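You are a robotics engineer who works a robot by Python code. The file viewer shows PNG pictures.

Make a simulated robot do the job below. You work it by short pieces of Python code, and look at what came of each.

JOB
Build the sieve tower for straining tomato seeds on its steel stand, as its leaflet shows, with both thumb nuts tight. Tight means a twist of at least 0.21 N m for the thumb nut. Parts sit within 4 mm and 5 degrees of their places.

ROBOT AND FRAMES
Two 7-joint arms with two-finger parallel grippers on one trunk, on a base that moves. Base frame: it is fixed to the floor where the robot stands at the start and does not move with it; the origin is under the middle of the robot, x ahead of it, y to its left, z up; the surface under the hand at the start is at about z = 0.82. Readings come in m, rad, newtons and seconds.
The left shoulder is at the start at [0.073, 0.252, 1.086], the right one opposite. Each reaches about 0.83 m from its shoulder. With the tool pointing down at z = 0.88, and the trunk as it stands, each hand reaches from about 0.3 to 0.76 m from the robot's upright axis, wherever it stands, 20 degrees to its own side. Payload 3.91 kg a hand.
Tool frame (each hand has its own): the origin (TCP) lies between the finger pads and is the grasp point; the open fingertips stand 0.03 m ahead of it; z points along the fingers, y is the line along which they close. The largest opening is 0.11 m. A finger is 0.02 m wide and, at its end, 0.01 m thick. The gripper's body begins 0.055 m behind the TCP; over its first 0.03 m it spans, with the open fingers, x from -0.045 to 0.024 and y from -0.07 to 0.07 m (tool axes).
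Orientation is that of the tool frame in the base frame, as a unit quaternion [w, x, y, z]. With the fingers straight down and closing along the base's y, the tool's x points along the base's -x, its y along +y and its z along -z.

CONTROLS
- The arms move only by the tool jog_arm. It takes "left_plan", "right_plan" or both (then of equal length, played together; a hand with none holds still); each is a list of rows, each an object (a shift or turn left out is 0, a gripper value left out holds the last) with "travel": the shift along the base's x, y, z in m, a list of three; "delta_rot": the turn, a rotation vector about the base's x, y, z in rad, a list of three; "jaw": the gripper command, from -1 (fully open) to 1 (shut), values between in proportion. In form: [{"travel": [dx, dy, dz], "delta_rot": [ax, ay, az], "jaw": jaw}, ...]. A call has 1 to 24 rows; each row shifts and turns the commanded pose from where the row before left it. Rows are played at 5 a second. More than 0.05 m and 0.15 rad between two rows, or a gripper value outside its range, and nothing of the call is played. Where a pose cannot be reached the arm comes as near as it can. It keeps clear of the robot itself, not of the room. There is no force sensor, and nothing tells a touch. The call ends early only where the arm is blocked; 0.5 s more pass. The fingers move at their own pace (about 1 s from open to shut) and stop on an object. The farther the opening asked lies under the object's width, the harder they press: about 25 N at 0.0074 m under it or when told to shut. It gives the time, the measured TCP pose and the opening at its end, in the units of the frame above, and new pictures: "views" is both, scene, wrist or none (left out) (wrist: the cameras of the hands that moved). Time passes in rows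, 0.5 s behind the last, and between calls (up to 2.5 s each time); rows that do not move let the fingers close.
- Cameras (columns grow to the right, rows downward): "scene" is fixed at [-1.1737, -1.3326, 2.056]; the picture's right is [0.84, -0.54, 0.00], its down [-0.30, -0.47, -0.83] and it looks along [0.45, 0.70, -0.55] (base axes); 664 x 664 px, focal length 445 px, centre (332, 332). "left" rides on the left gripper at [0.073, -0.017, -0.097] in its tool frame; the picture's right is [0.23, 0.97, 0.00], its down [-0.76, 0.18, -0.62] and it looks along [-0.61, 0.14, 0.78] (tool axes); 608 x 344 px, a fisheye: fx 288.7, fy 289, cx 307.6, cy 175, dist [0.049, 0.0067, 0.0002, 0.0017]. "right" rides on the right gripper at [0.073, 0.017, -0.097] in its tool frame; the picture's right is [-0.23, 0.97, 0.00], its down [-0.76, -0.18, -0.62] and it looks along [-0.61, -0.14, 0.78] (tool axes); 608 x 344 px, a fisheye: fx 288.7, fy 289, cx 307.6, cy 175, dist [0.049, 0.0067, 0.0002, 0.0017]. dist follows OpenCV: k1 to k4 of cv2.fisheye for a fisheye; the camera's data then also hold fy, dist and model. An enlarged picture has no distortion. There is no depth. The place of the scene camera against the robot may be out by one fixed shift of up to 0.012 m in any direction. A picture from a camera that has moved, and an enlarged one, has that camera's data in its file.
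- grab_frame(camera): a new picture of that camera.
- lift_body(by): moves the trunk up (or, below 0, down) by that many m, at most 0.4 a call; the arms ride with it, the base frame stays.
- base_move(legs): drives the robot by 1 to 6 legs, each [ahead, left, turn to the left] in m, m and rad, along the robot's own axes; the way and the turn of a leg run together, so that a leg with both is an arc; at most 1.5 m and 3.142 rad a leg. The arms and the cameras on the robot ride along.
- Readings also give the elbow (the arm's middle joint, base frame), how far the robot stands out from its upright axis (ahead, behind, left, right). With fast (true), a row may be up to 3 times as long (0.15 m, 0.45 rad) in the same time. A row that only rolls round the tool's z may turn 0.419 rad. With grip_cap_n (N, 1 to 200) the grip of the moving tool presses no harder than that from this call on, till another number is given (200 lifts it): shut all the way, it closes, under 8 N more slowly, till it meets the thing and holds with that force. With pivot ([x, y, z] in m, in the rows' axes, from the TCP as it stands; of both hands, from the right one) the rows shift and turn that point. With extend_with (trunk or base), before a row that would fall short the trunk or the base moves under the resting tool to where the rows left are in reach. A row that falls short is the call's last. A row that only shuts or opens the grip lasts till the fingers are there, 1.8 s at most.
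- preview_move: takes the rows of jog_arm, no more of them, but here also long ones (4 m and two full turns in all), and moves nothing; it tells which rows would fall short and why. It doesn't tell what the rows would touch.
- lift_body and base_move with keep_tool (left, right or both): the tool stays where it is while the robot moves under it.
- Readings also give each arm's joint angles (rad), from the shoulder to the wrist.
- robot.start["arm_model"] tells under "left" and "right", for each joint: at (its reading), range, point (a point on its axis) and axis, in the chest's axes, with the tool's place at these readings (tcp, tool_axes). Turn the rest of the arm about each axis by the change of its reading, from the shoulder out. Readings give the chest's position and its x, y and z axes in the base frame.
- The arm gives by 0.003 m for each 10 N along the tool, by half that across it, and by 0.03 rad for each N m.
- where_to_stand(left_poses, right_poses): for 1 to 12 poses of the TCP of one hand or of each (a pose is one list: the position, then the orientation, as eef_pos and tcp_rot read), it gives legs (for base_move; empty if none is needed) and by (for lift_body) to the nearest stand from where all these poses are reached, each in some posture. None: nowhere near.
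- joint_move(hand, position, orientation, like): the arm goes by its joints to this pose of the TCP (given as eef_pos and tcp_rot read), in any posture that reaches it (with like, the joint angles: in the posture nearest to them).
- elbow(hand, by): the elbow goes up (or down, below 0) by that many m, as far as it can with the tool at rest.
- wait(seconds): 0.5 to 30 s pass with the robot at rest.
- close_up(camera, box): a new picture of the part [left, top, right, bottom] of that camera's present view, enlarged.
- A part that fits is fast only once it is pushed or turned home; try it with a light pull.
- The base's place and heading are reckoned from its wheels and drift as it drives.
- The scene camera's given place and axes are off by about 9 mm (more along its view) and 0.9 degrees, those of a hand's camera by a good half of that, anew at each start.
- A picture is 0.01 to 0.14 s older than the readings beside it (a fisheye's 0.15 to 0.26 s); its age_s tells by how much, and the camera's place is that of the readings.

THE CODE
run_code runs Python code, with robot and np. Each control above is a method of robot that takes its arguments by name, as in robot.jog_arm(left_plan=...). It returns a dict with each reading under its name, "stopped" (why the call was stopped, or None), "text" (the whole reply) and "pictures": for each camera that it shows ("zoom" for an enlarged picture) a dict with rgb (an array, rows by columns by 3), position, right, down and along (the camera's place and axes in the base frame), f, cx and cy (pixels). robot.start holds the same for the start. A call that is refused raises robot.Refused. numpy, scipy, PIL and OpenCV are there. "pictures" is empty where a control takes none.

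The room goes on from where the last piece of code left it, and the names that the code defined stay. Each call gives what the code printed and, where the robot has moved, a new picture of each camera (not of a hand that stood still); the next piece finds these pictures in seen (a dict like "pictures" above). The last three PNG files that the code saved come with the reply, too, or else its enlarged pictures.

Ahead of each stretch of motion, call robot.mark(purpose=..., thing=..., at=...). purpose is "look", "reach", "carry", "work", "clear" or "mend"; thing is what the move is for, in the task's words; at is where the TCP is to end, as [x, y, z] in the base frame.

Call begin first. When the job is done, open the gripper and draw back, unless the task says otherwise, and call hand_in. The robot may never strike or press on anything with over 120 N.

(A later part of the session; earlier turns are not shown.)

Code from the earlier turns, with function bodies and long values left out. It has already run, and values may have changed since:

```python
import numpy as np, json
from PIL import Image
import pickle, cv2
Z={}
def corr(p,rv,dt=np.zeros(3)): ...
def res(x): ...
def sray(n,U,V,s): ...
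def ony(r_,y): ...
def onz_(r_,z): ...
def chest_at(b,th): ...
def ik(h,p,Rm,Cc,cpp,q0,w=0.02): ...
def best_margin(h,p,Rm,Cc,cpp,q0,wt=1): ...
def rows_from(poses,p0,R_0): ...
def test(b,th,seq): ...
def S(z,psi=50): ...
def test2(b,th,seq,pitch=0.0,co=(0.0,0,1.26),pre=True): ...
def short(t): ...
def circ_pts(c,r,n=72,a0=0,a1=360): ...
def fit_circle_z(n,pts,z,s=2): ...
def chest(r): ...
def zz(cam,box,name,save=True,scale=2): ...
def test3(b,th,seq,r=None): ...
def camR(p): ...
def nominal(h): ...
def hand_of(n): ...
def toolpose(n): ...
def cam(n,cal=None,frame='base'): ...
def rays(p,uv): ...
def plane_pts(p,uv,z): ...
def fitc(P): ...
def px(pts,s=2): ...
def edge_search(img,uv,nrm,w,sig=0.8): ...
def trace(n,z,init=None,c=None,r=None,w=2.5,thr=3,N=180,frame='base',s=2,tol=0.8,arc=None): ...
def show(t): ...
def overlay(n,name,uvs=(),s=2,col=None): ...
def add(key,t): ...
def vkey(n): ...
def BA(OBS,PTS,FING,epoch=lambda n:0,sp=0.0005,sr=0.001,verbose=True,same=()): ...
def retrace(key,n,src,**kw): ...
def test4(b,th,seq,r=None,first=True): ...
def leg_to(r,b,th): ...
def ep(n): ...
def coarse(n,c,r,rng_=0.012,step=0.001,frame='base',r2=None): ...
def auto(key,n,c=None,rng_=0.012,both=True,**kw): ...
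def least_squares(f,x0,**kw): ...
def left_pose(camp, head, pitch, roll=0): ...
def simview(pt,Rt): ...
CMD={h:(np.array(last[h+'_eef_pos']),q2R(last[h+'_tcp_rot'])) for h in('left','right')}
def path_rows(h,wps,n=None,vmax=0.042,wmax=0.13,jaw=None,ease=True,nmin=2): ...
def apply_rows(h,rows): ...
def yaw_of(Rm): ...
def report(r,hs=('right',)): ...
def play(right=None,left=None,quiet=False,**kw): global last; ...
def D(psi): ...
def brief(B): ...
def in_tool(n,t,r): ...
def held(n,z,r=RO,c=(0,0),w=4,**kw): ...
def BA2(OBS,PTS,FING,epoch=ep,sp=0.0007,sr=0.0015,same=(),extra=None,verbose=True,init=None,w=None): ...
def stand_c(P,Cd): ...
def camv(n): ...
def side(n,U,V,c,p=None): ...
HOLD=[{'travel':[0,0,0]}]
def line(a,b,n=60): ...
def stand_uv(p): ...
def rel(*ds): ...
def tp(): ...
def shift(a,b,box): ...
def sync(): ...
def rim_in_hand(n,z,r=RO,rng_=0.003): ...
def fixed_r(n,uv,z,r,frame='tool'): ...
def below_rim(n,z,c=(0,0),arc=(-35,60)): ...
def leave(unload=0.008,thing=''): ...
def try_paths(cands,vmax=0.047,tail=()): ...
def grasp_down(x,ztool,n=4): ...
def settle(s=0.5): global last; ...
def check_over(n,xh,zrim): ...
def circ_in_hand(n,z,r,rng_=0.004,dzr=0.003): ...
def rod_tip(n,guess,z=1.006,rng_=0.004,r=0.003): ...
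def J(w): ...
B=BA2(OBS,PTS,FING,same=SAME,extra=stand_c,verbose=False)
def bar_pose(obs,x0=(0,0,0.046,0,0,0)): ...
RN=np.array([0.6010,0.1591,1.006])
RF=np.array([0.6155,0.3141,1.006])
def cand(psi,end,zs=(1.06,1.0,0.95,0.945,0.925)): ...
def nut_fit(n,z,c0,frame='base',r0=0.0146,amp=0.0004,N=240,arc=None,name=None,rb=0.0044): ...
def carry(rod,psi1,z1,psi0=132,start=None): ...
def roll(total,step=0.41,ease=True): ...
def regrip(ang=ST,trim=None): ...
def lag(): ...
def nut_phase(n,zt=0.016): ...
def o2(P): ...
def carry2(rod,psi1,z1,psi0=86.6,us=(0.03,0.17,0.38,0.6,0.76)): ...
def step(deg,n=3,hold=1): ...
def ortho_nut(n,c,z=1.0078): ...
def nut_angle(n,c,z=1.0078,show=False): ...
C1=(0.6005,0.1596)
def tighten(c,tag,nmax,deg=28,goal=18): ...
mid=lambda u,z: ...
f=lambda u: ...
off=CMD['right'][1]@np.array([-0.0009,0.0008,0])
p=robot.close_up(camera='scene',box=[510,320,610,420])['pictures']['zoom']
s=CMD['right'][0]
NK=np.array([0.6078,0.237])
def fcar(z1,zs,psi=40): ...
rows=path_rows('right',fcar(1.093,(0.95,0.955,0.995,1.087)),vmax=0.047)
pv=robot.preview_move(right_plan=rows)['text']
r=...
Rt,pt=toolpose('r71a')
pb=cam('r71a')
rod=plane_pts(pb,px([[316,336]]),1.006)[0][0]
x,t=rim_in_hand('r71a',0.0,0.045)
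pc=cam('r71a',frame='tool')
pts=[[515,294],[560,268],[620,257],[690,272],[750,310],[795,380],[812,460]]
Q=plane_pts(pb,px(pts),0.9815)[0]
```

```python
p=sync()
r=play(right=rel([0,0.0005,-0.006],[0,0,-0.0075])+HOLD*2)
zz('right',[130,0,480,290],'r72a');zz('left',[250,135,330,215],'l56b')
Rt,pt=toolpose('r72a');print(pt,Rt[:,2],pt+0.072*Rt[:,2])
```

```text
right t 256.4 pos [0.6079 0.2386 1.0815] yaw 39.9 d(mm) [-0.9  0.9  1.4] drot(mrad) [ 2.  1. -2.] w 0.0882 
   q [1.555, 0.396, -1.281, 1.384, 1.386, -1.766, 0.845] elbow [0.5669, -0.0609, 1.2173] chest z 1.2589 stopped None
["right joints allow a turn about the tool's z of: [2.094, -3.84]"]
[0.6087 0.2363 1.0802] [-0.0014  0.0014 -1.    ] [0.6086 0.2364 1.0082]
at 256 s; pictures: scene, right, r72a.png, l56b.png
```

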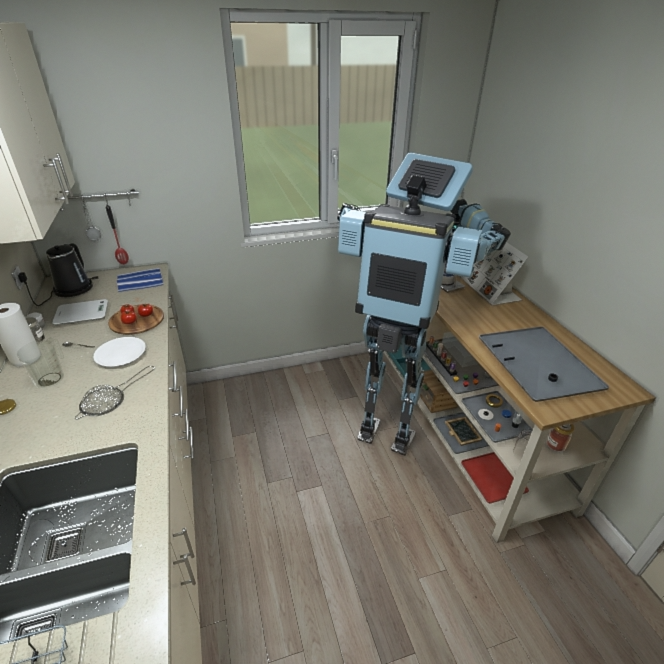

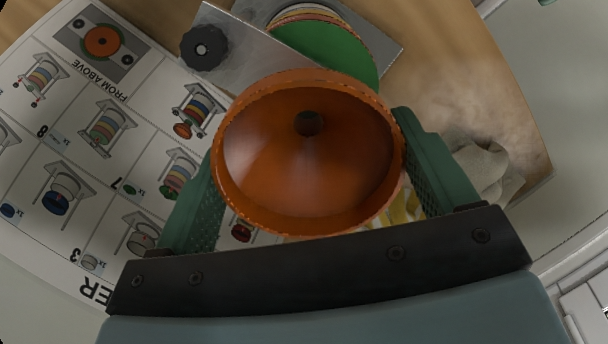

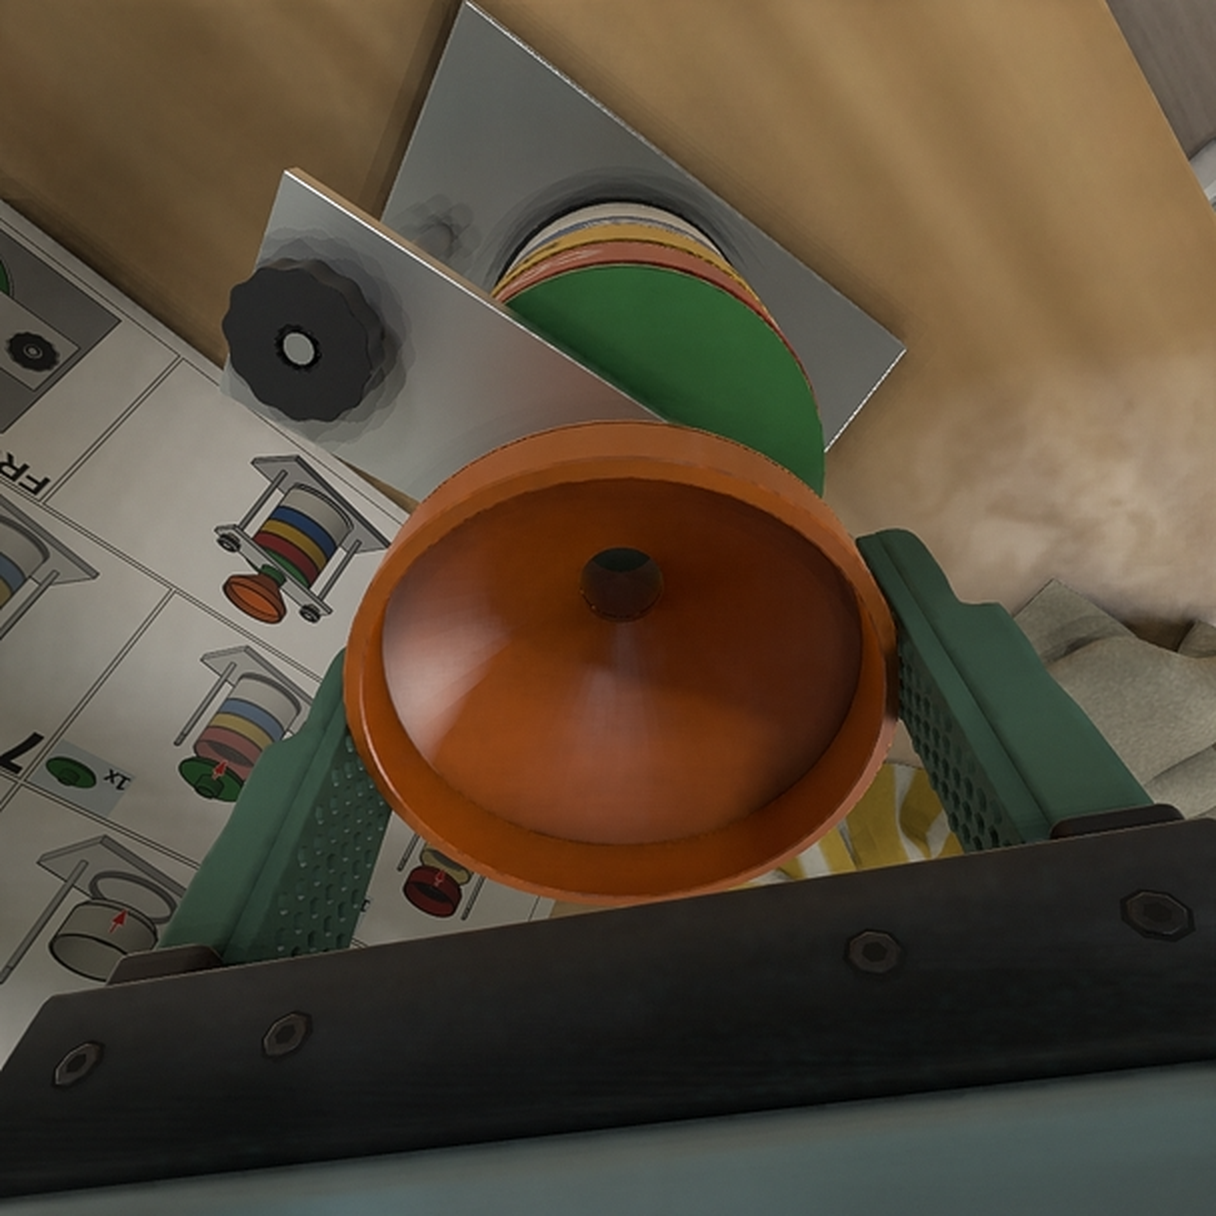

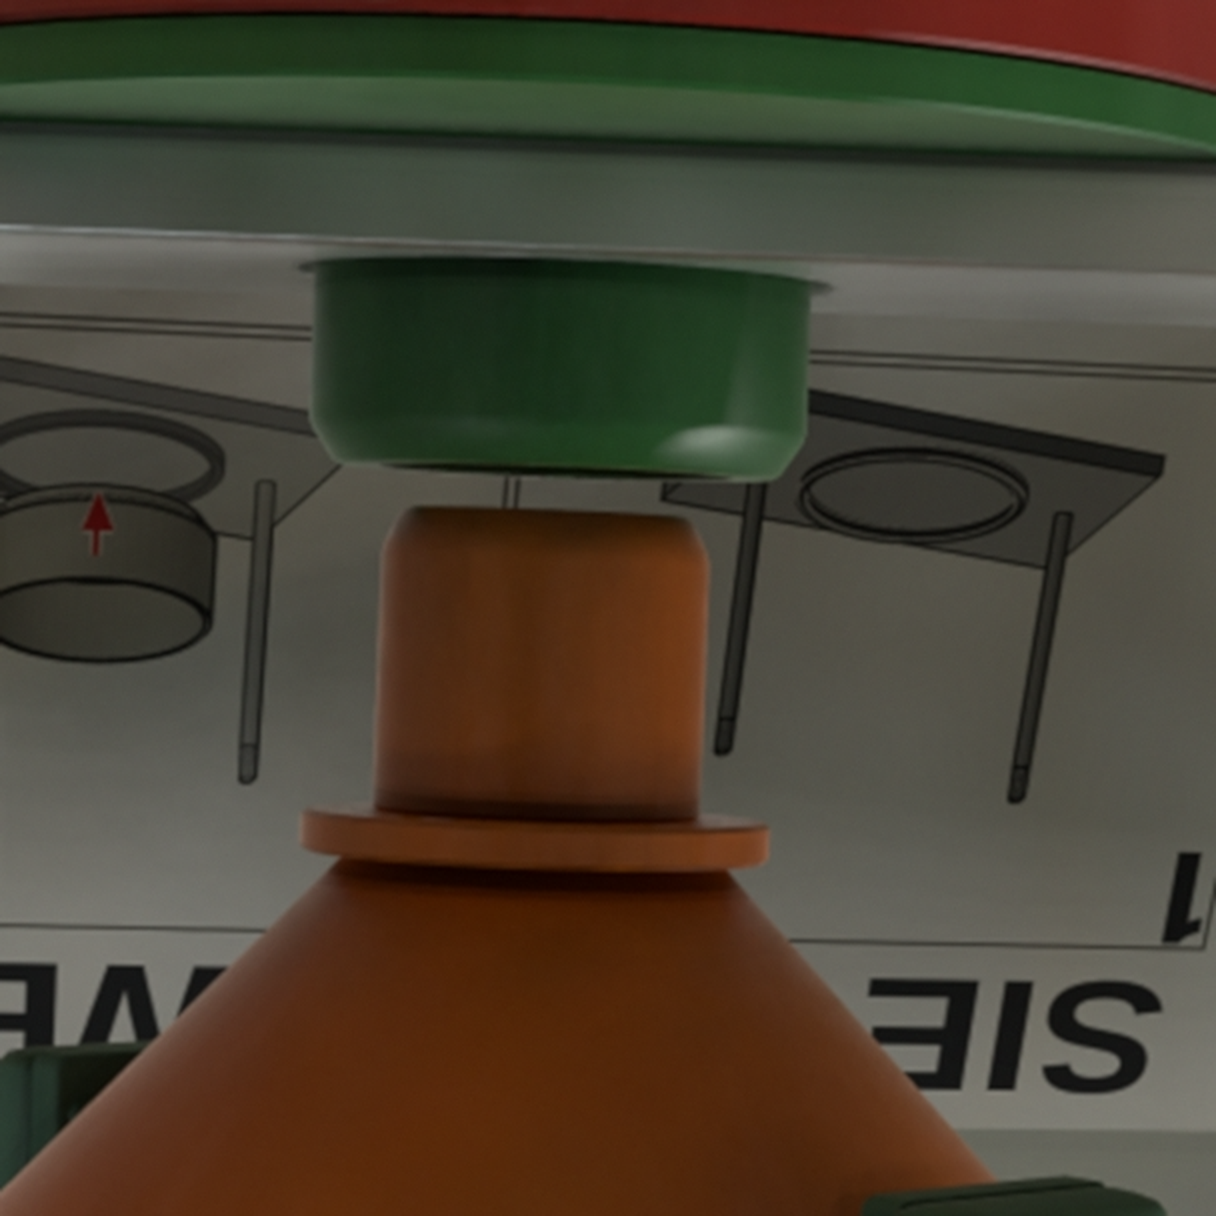

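```python
pb=cam('r72a');rod=plane_pts(pb,px([[298,348]]),1.006)[0][0];c=rod[:2]+(RF-RN)[:2]/2+[-0.0007,0.0004]
print(c-(pt+0.072*Rt[:,2])[:2])
Q=plane_pts(pb,px([[507,303],[560,275],[620,265],[690,278],[760,322],[805,392],[824,470]]),0.9815)[0];print('lid',fitc(Q)[0]-(pt+0.072*Rt[:,2])[:2],fitc(Q)[1])
robot.mark(purpose='work',thing='funnel',at=[0.608,0.237,1.055])
r=play(right=rel([0,0.0007,-0.002],[0,0,-0.004],[0,0,-0.007],[0,0,-0.007],[0,0,-0.005])+HOLD)
zz('left',[250,135,330,215],'l57b')
print(tp()[0])
```

```text
[-0.0007  0.0003]
lid [-0.0001  0.0001] 0.052346482576425005
right t 257.8 pos [0.6088 0.2379 1.0567] yaw 39.9 d(mm) [ 0.  -0.5  1.6] drot(mrad) [ 4. -1. -2.] w 0.0882 
   q [1.513, 0.398, -1.293, 1.386, 1.354, -1.728, 0.84] elbow [0.5703, -0.0638, 1.2025] chest z 1.2589 stopped None
["right joints allow a turn about the tool's z of: [2.269, -3.84]"]
[0.6079 0.2365 1.0563]
at 258 s; pictures: scene, right, l57b.png
```

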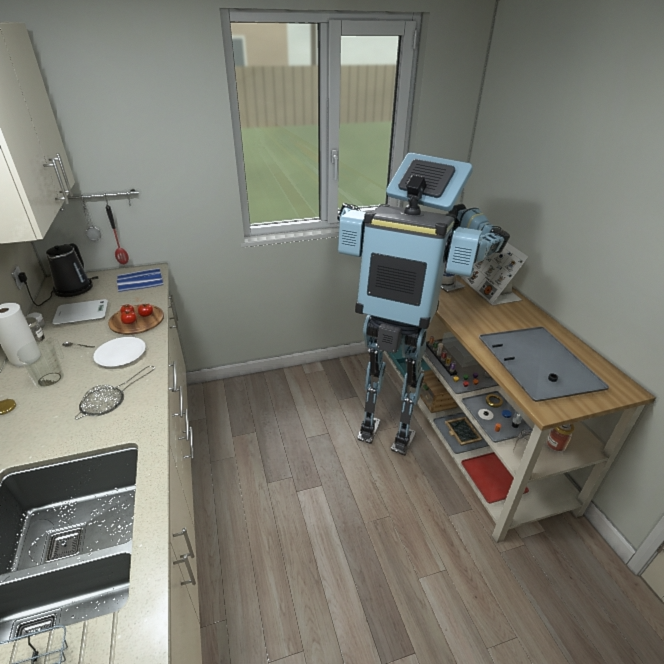

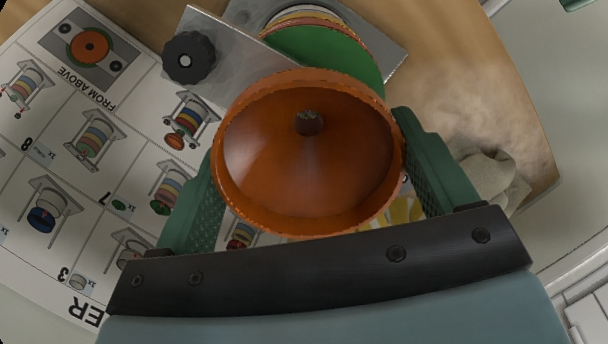

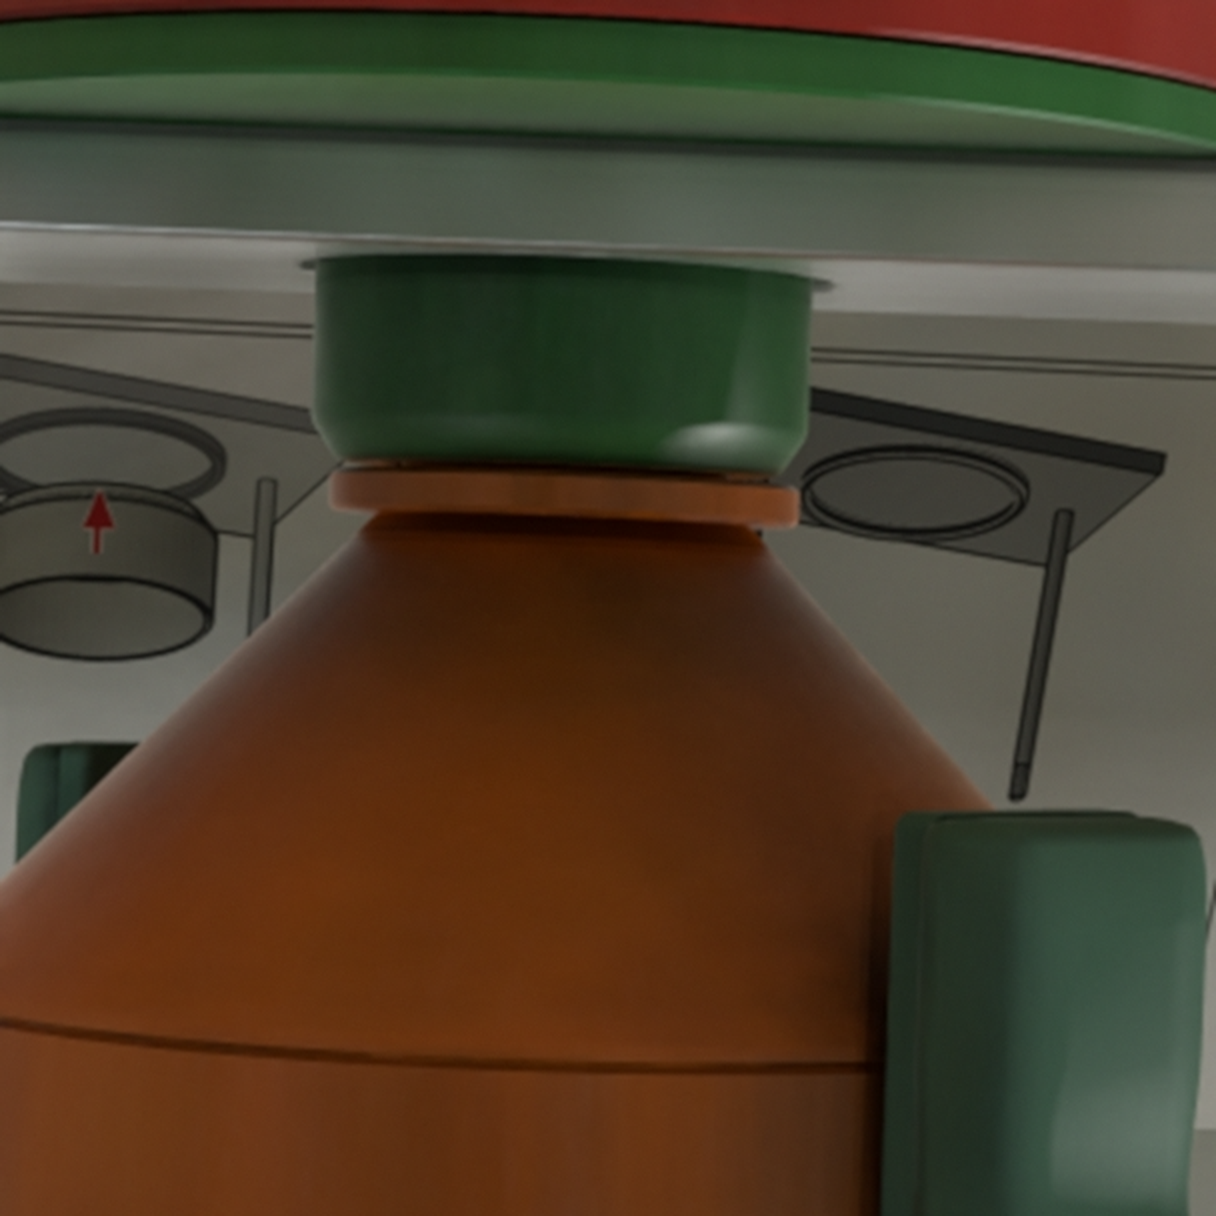

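```python
r=play(right=rel([0,-0.0004,-0.003],[0,0,-0.004])+HOLD)
zz('left',[250,135,330,215],'l58b');zz('right',[175,0,455,280],'r73a',save=False)
x,t=rim_in_hand('r73a',0.0,0.045)
print(tp()[0])
```

```text
right t 258.6 pos [0.6088 0.2379 1.0566] yaw 39.9 d(mm) [ 0.  -0.1  8.5] drot(mrad) [ 4. -1. -2.] w 0.0882 
   q [1.511, 0.396, -1.293, 1.381, 1.353, -1.726, 0.836] elbow [0.564, -0.0664, 1.205] chest z 1.2597 stopped None
["right joints allow a turn about the tool's z of: [2.269, -3.84]"]
rim in tool [0.     0.0001 0.0004] rms 0.28 156
[0.608  0.2366 1.0562]
at 259 s; pictures: scene, l58b.png
```

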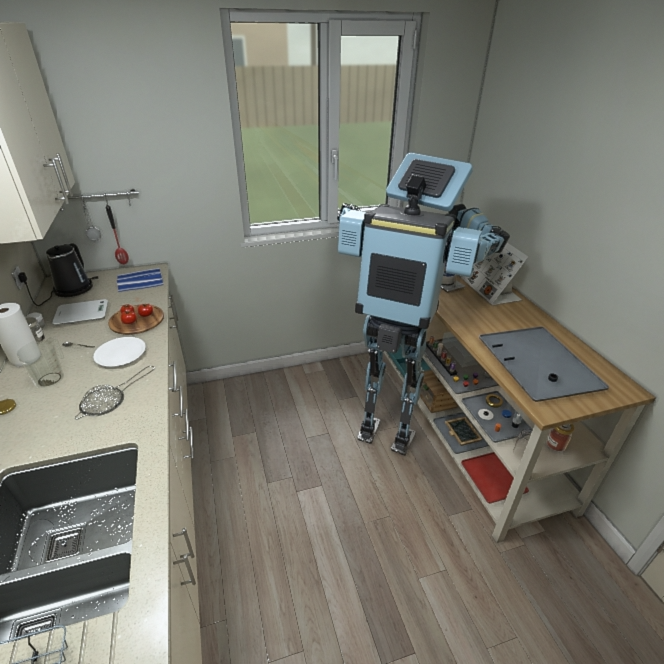

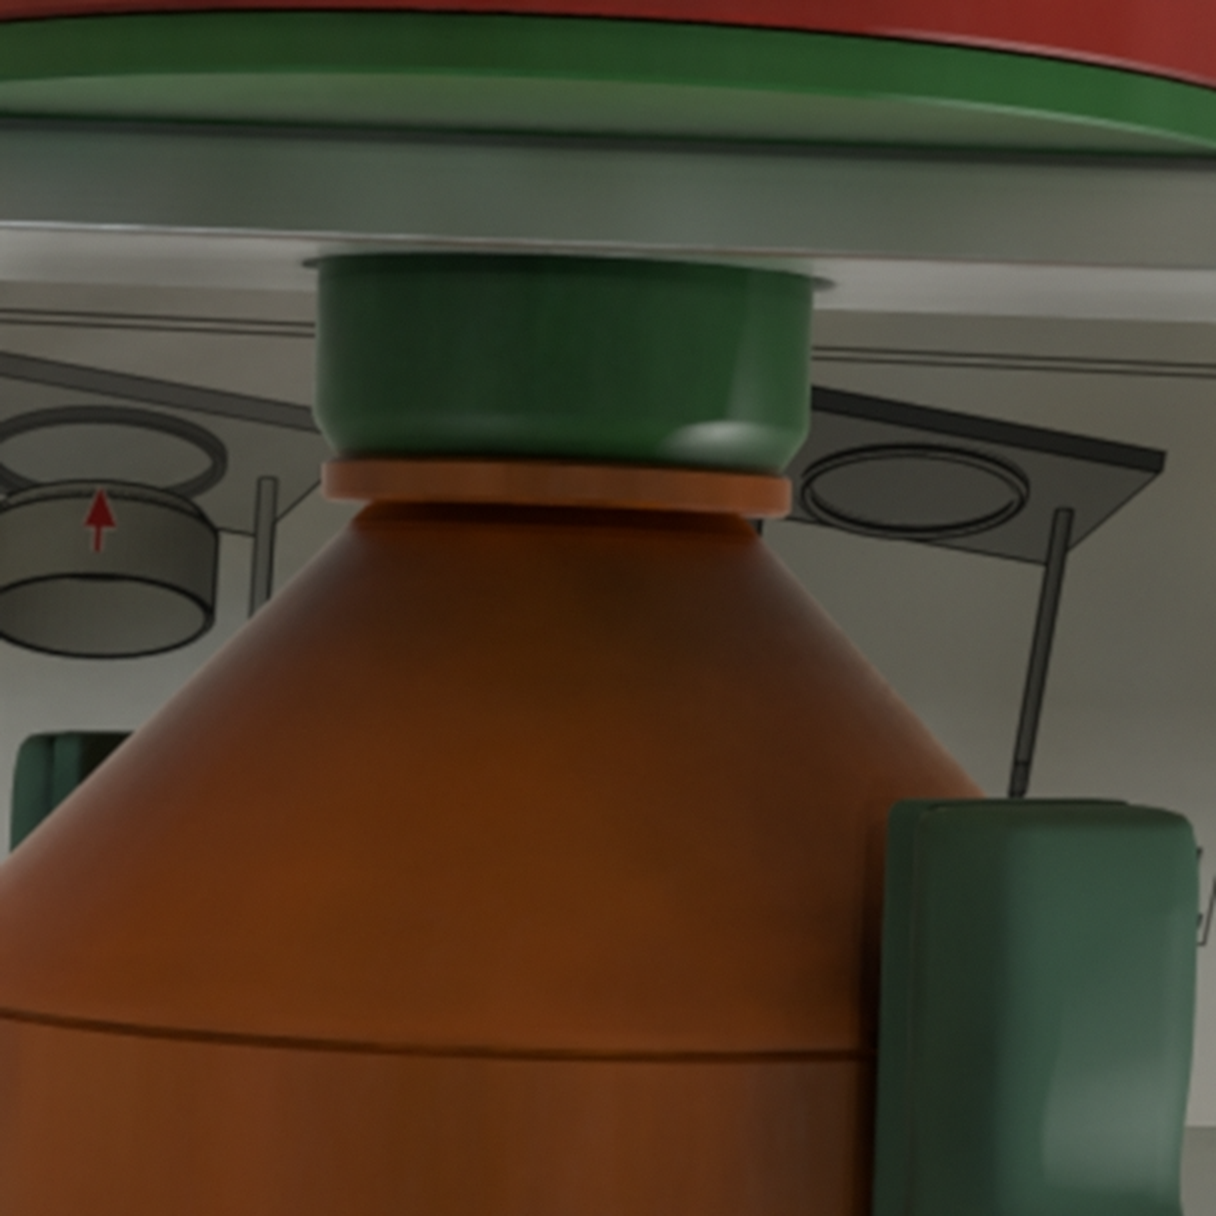

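```python
robot.mark(purpose='work',thing='funnel',at=[0.608,0.237,1.057])
r=play(right=rel([0,0,0.005],[0,0,0.0035])+HOLD*2)
zz('left',[250,135,330,215],'l59b')
print(tp()[0])
```

```text
right t 259.5 pos [0.6071 0.2382 1.0575] yaw 40.0 d(mm) [-1.7  0.2  0.9] drot(mrad) [ 2.  1. -0.] w 0.0882 
   q [1.515, 0.396, -1.29, 1.384, 1.354, -1.733, 0.84] elbow [0.5704, -0.0627, 1.204] chest z 1.2599 stopped None
["right joints allow a turn about the tool's z of: [2.269, -3.84]"]
[0.6075 0.2355 1.0571]
at 259 s; pictures: scene, l59b.png
```

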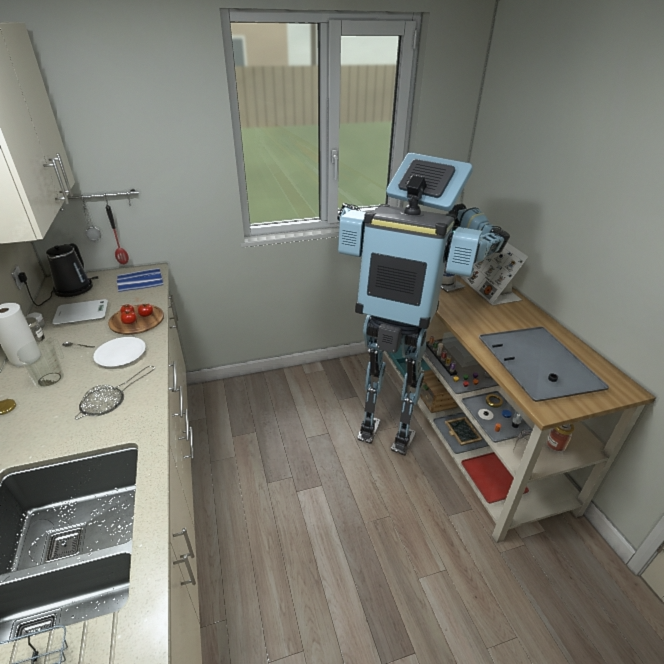

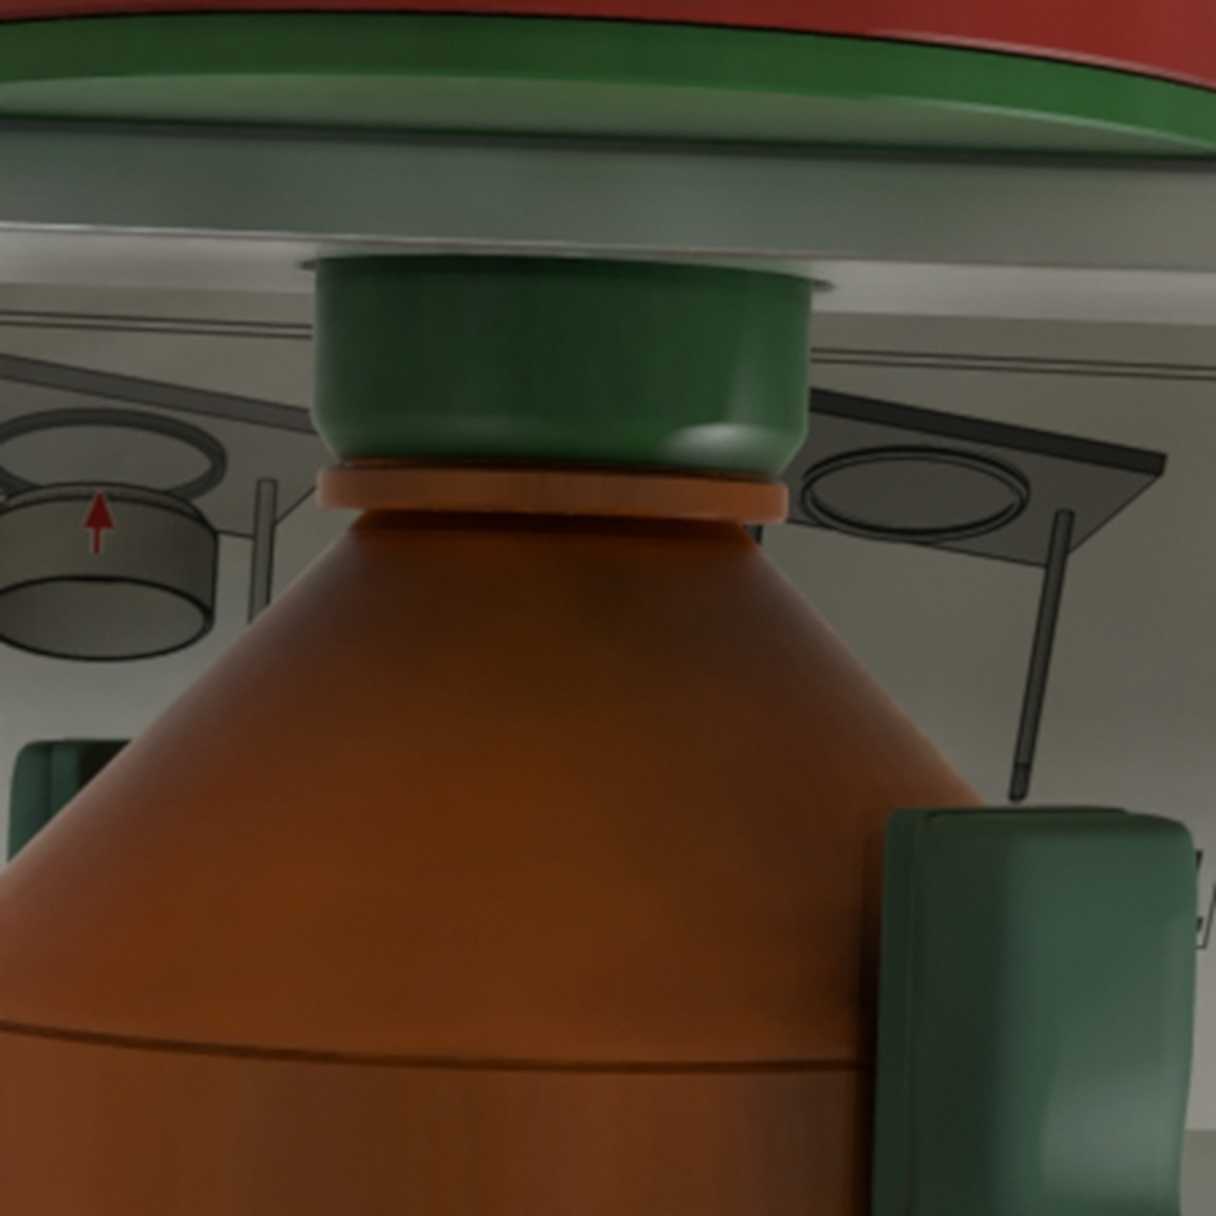

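```python
robot.mark(purpose='work',thing='funnel',at=[0.608,0.237,1.056])
r=play(right=rel([0,0.0002,-0.005],[0,0,-0.0045],[0,0,-0.003])+HOLD)
zz('left',[250,135,330,215],'l60b');zz('right',[175,0,455,280],'r74a',save=False)
x,t=rim_in_hand('r74a',0.0,0.045)
p=CMD['right'][0]
saved=CMD['right'];CMD['right']=(p+[0,0,0.0095],saved[1]);q=CMD['right'][0]
wps=[((q[0],q[1],1.10),D(40)),((0.604,0.17,1.112),D(40)),((0.595,0.09,1.098),D(40)),((0.58,0.0,1.05),D(40))]
away=path_rows('right',wps,vmax=0.035);CMD['right']=saved
print([np.round(r_['travel'],3) for r_ in away])
print(robot.preview_move(right_plan=rel([0,0,0.0095])+away)['text'])
```

```text
right t 260.4 pos [0.6077 0.2379 1.0542] yaw 39.8 d(mm) [-1.1 -0.3 10.1] drot(mrad) [ 6. -4. -4.] w 0.0882 
   q [1.506, 0.394, -1.292, 1.379, 1.344, -1.724, 0.84] elbow [0.5681, -0.0664, 1.2028] chest z 1.2601 stopped None
["right joints allow a turn about the tool's z of: [2.269, -3.84]"]
rim in tool [-0.0001  0.0001 -0.0003] rms 0.35 141
[array([0.   , 0.   , 0.016]), array([-0.   , -0.001,  0.032]), array([-0.002, -0.031,  0.008]), array([-0.002, -0.032,  0.002]), array([-0.003, -0.032, -0.002]), array([-0.004, -0.031, -0.006]), array([-0.004, -0.031, -0.008]), array([-0.004, -0.029, -0.012]), array([-0.005, -0.027, -0.016]), array([-0.003, -0.017, -0.012]), array([-0.002, -0.008, -0.006])]
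every row is in reach
at 260 s; pictures: scene, right, l60b.png
```

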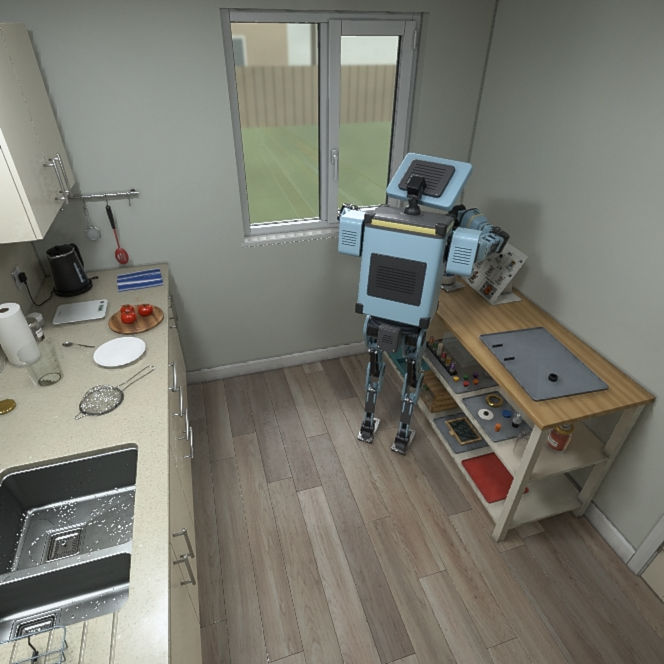

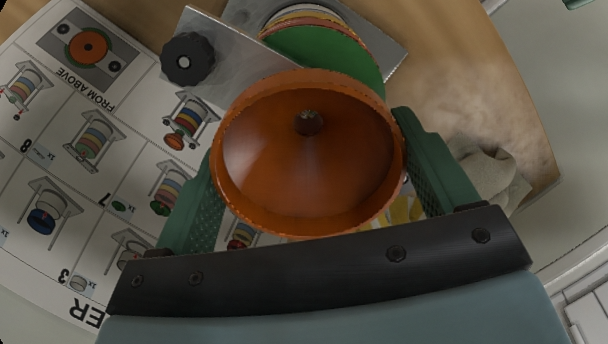

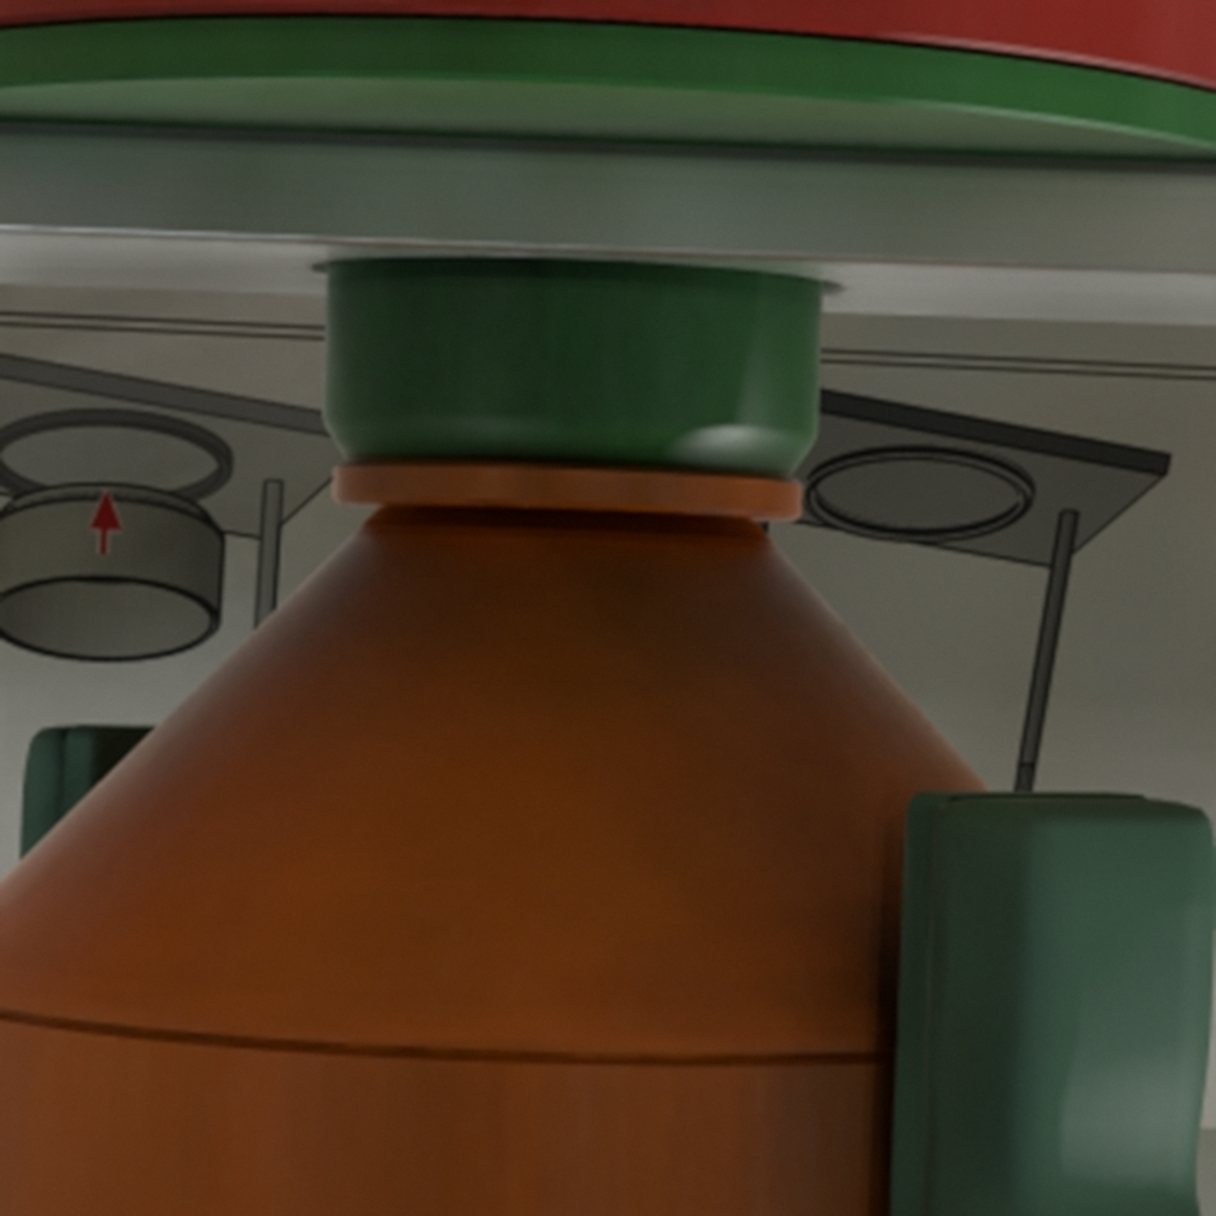

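```python
robot.mark(purpose='clear',thing='funnel',at=[0.58,0.0,1.05])
rows=rel([0,0,0.0085])+[{'jaw':-1.0}]+away
r=play(right=rows+HOLD)
zz('left',[190,90,390,250],'l61w');zz('left',[250,135,330,215],'l61b',save=False)
p=robot.close_up(camera='scene',box=[420,210,620,410])['pictures']['zoom'];Image.fromarray(cv2.resize(np.ascontiguousarray(p['rgb']),None,fx=1.6,fy=1.6,interpolation=cv2.INTER_CUBIC)).save('s75.png')
p=robot.grab_frame(camera='left')['pictures']['left'];Image.fromarray(cv2.resize(np.ascontiguousarray(p['rgb'][::-1,::-1]),None,fx=2,fy=2,interpolation=cv2.INTER_CUBIC)).save('l61f.png')
```

```text
right t 263.7 pos [0.5801 0.0016 1.0501] yaw 39.8 d(mm) [0.1 1.6 1.1] drot(mrad) [ 1. -2. -4.] w 0.1098 
   q [1.415, 1.133, -1.29, 2.122, 1.477, -1.651, 0.866] elbow [0.5474, -0.3028, 1.2156] chest z 1.2599 stopped None
["right joints allow a turn about the tool's z of: [2.094, -3.84]"]
at 264 s; pictures: scene, right, l61w.png, s75.png, l61f.png
```

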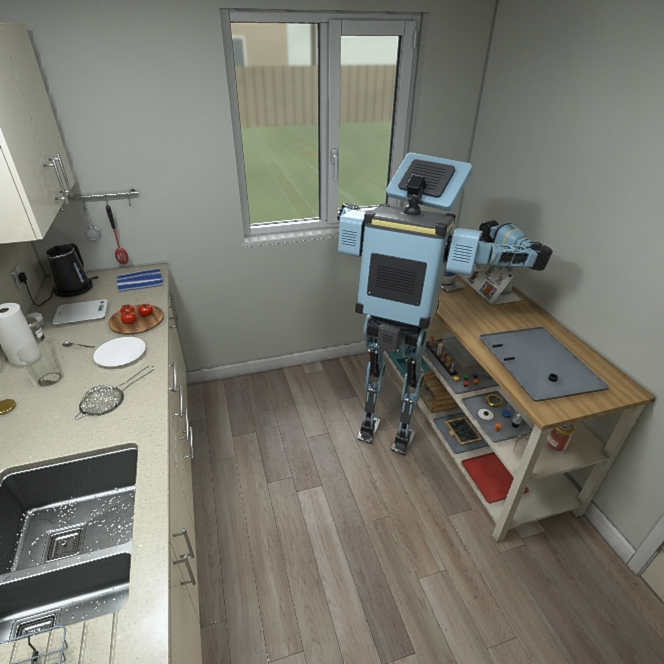

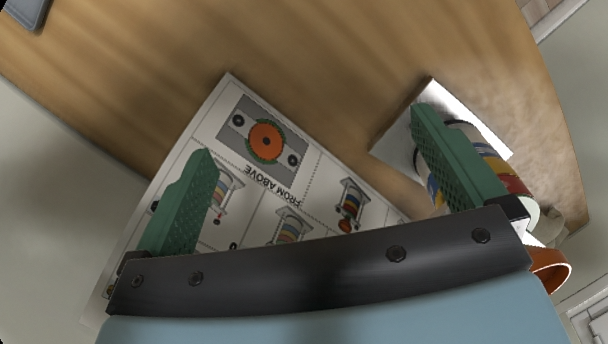

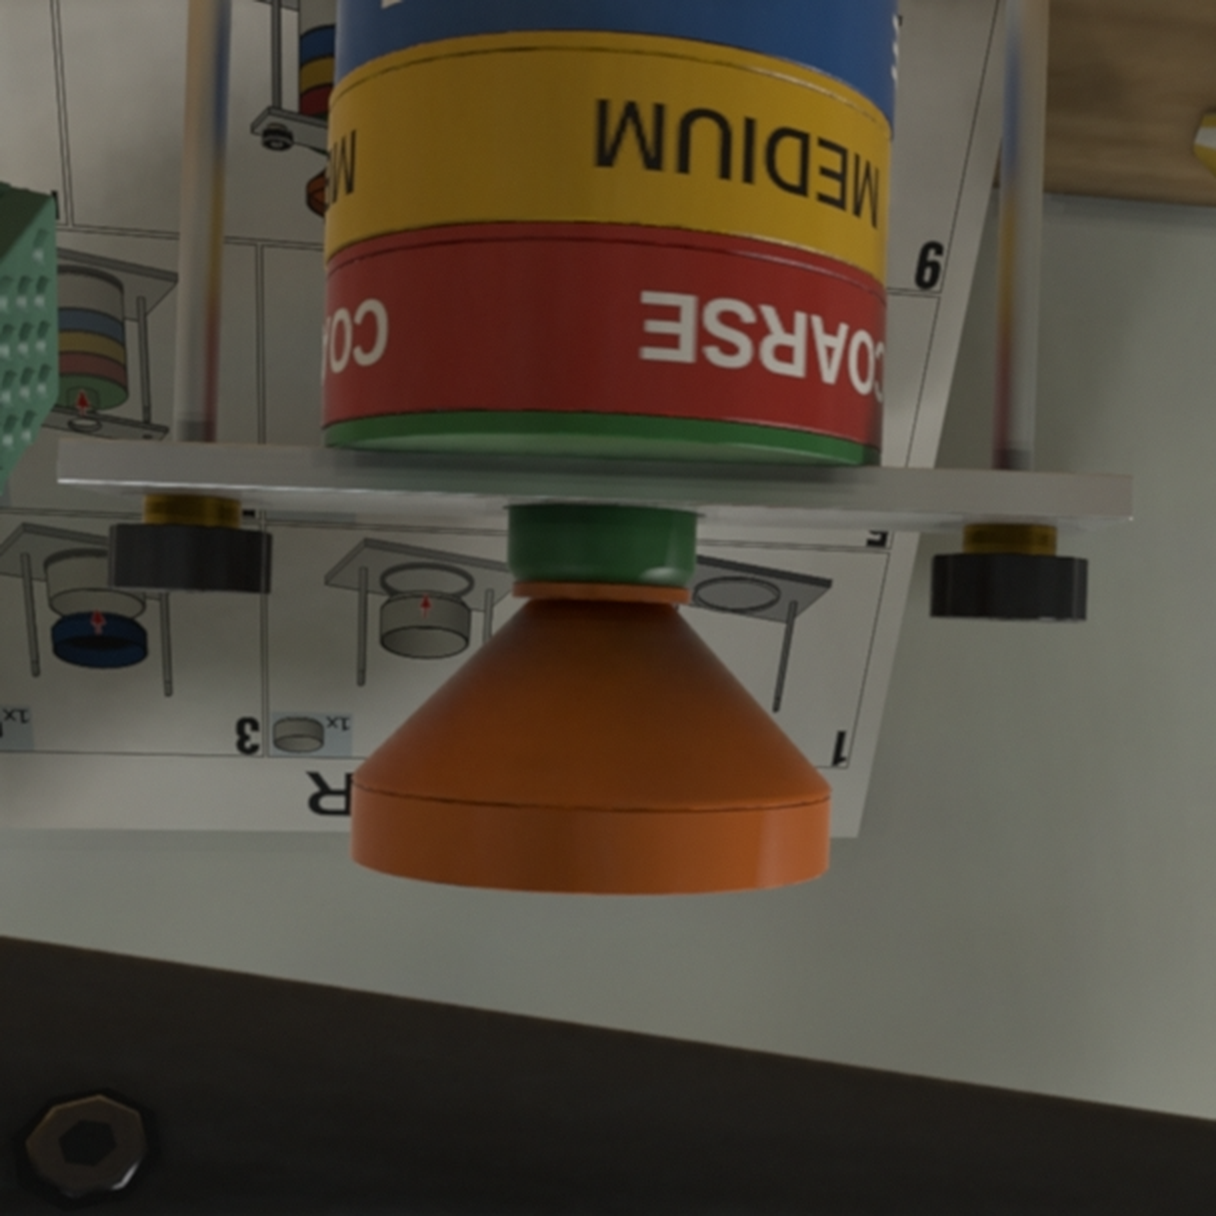

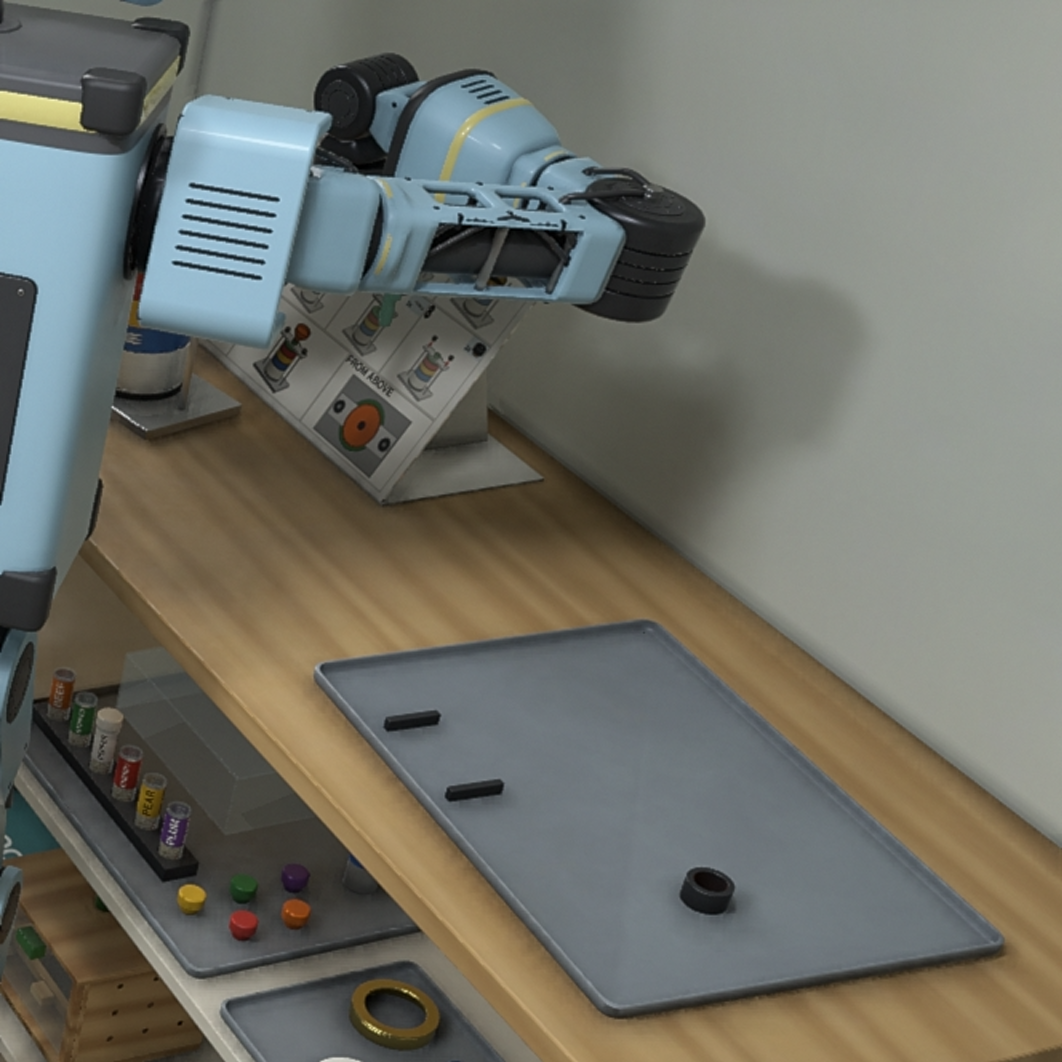

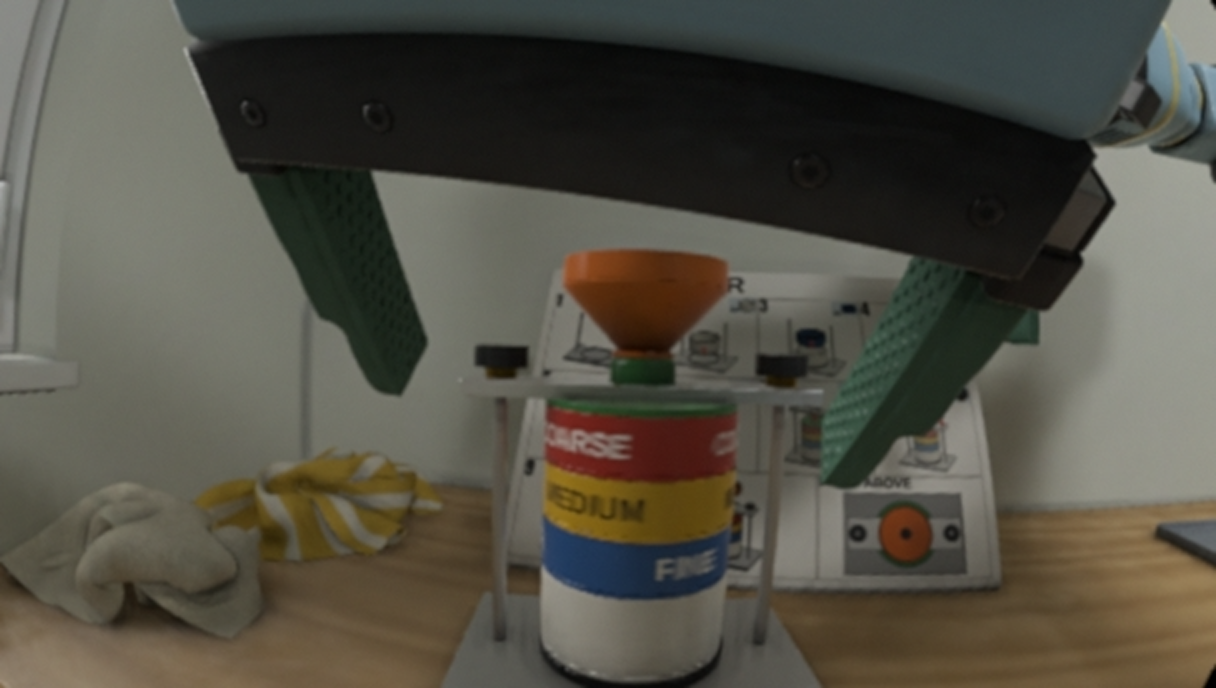

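```python
for n in ('r65_1','r71a','r72a'): print(n,nut_angle(n,C1)[:4])
for nm,(U,V) in dict(neck=(603,540),rimL=(352,858),rimR=(829,869),nut1=(190,590),nut2=(1008,618)).items():
    c={'nut1':RN,'nut2':RF}.get(nm,NK);print(nm,(side('l61w',U,V,c)*1000).round(1))
zz('left',[190,110,390,220],'l62w',save=False)
a=Z['l54w']['rgb'];b=Z['l62w']['rgb']
cr=lambda im:np.hstack([im[255:325,40:145],im[265:335,455:560]])
im=np.vstack([cr(a),cr(b)]).astype(float);im=np.clip((im/255)**0.55*255,0,255).astype(np.uint8)
Image.fromarray(cv2.resize(im,None,fx=5,fy=5,interpolation=cv2.INTER_CUBIC)).save('cmp.png')
```

```text
r65_1 (26.2, 143.2, -0.35, np.float64(25.0))
r71a (20.5, 143.4, -0.343, np.float64(40.0))
r72a (20.5, 143.6, -0.354, np.float64(40.0))
neck [  2.6 995.7]
rimL [ -42.3 1057. ]
rimR [  47.9 1057.1]
nut1 [   2.5 1007.7]
nut2 [   2.4 1008. ]
at 264 s; pictures: cmp.png
```

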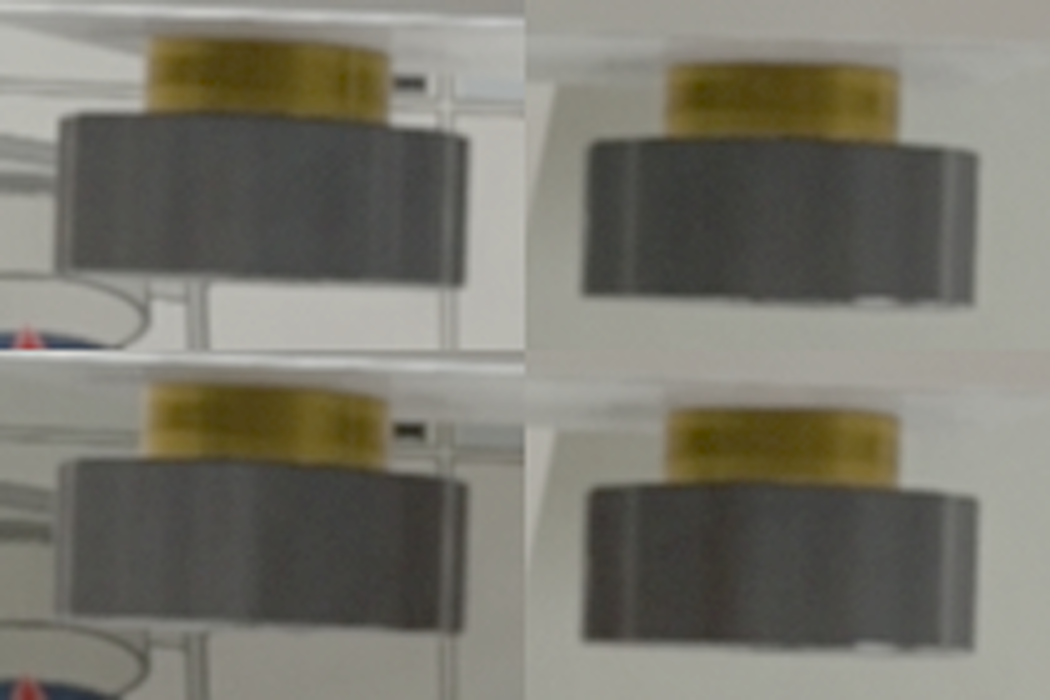

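Request:
hand_in()

```text
Handed in.
```

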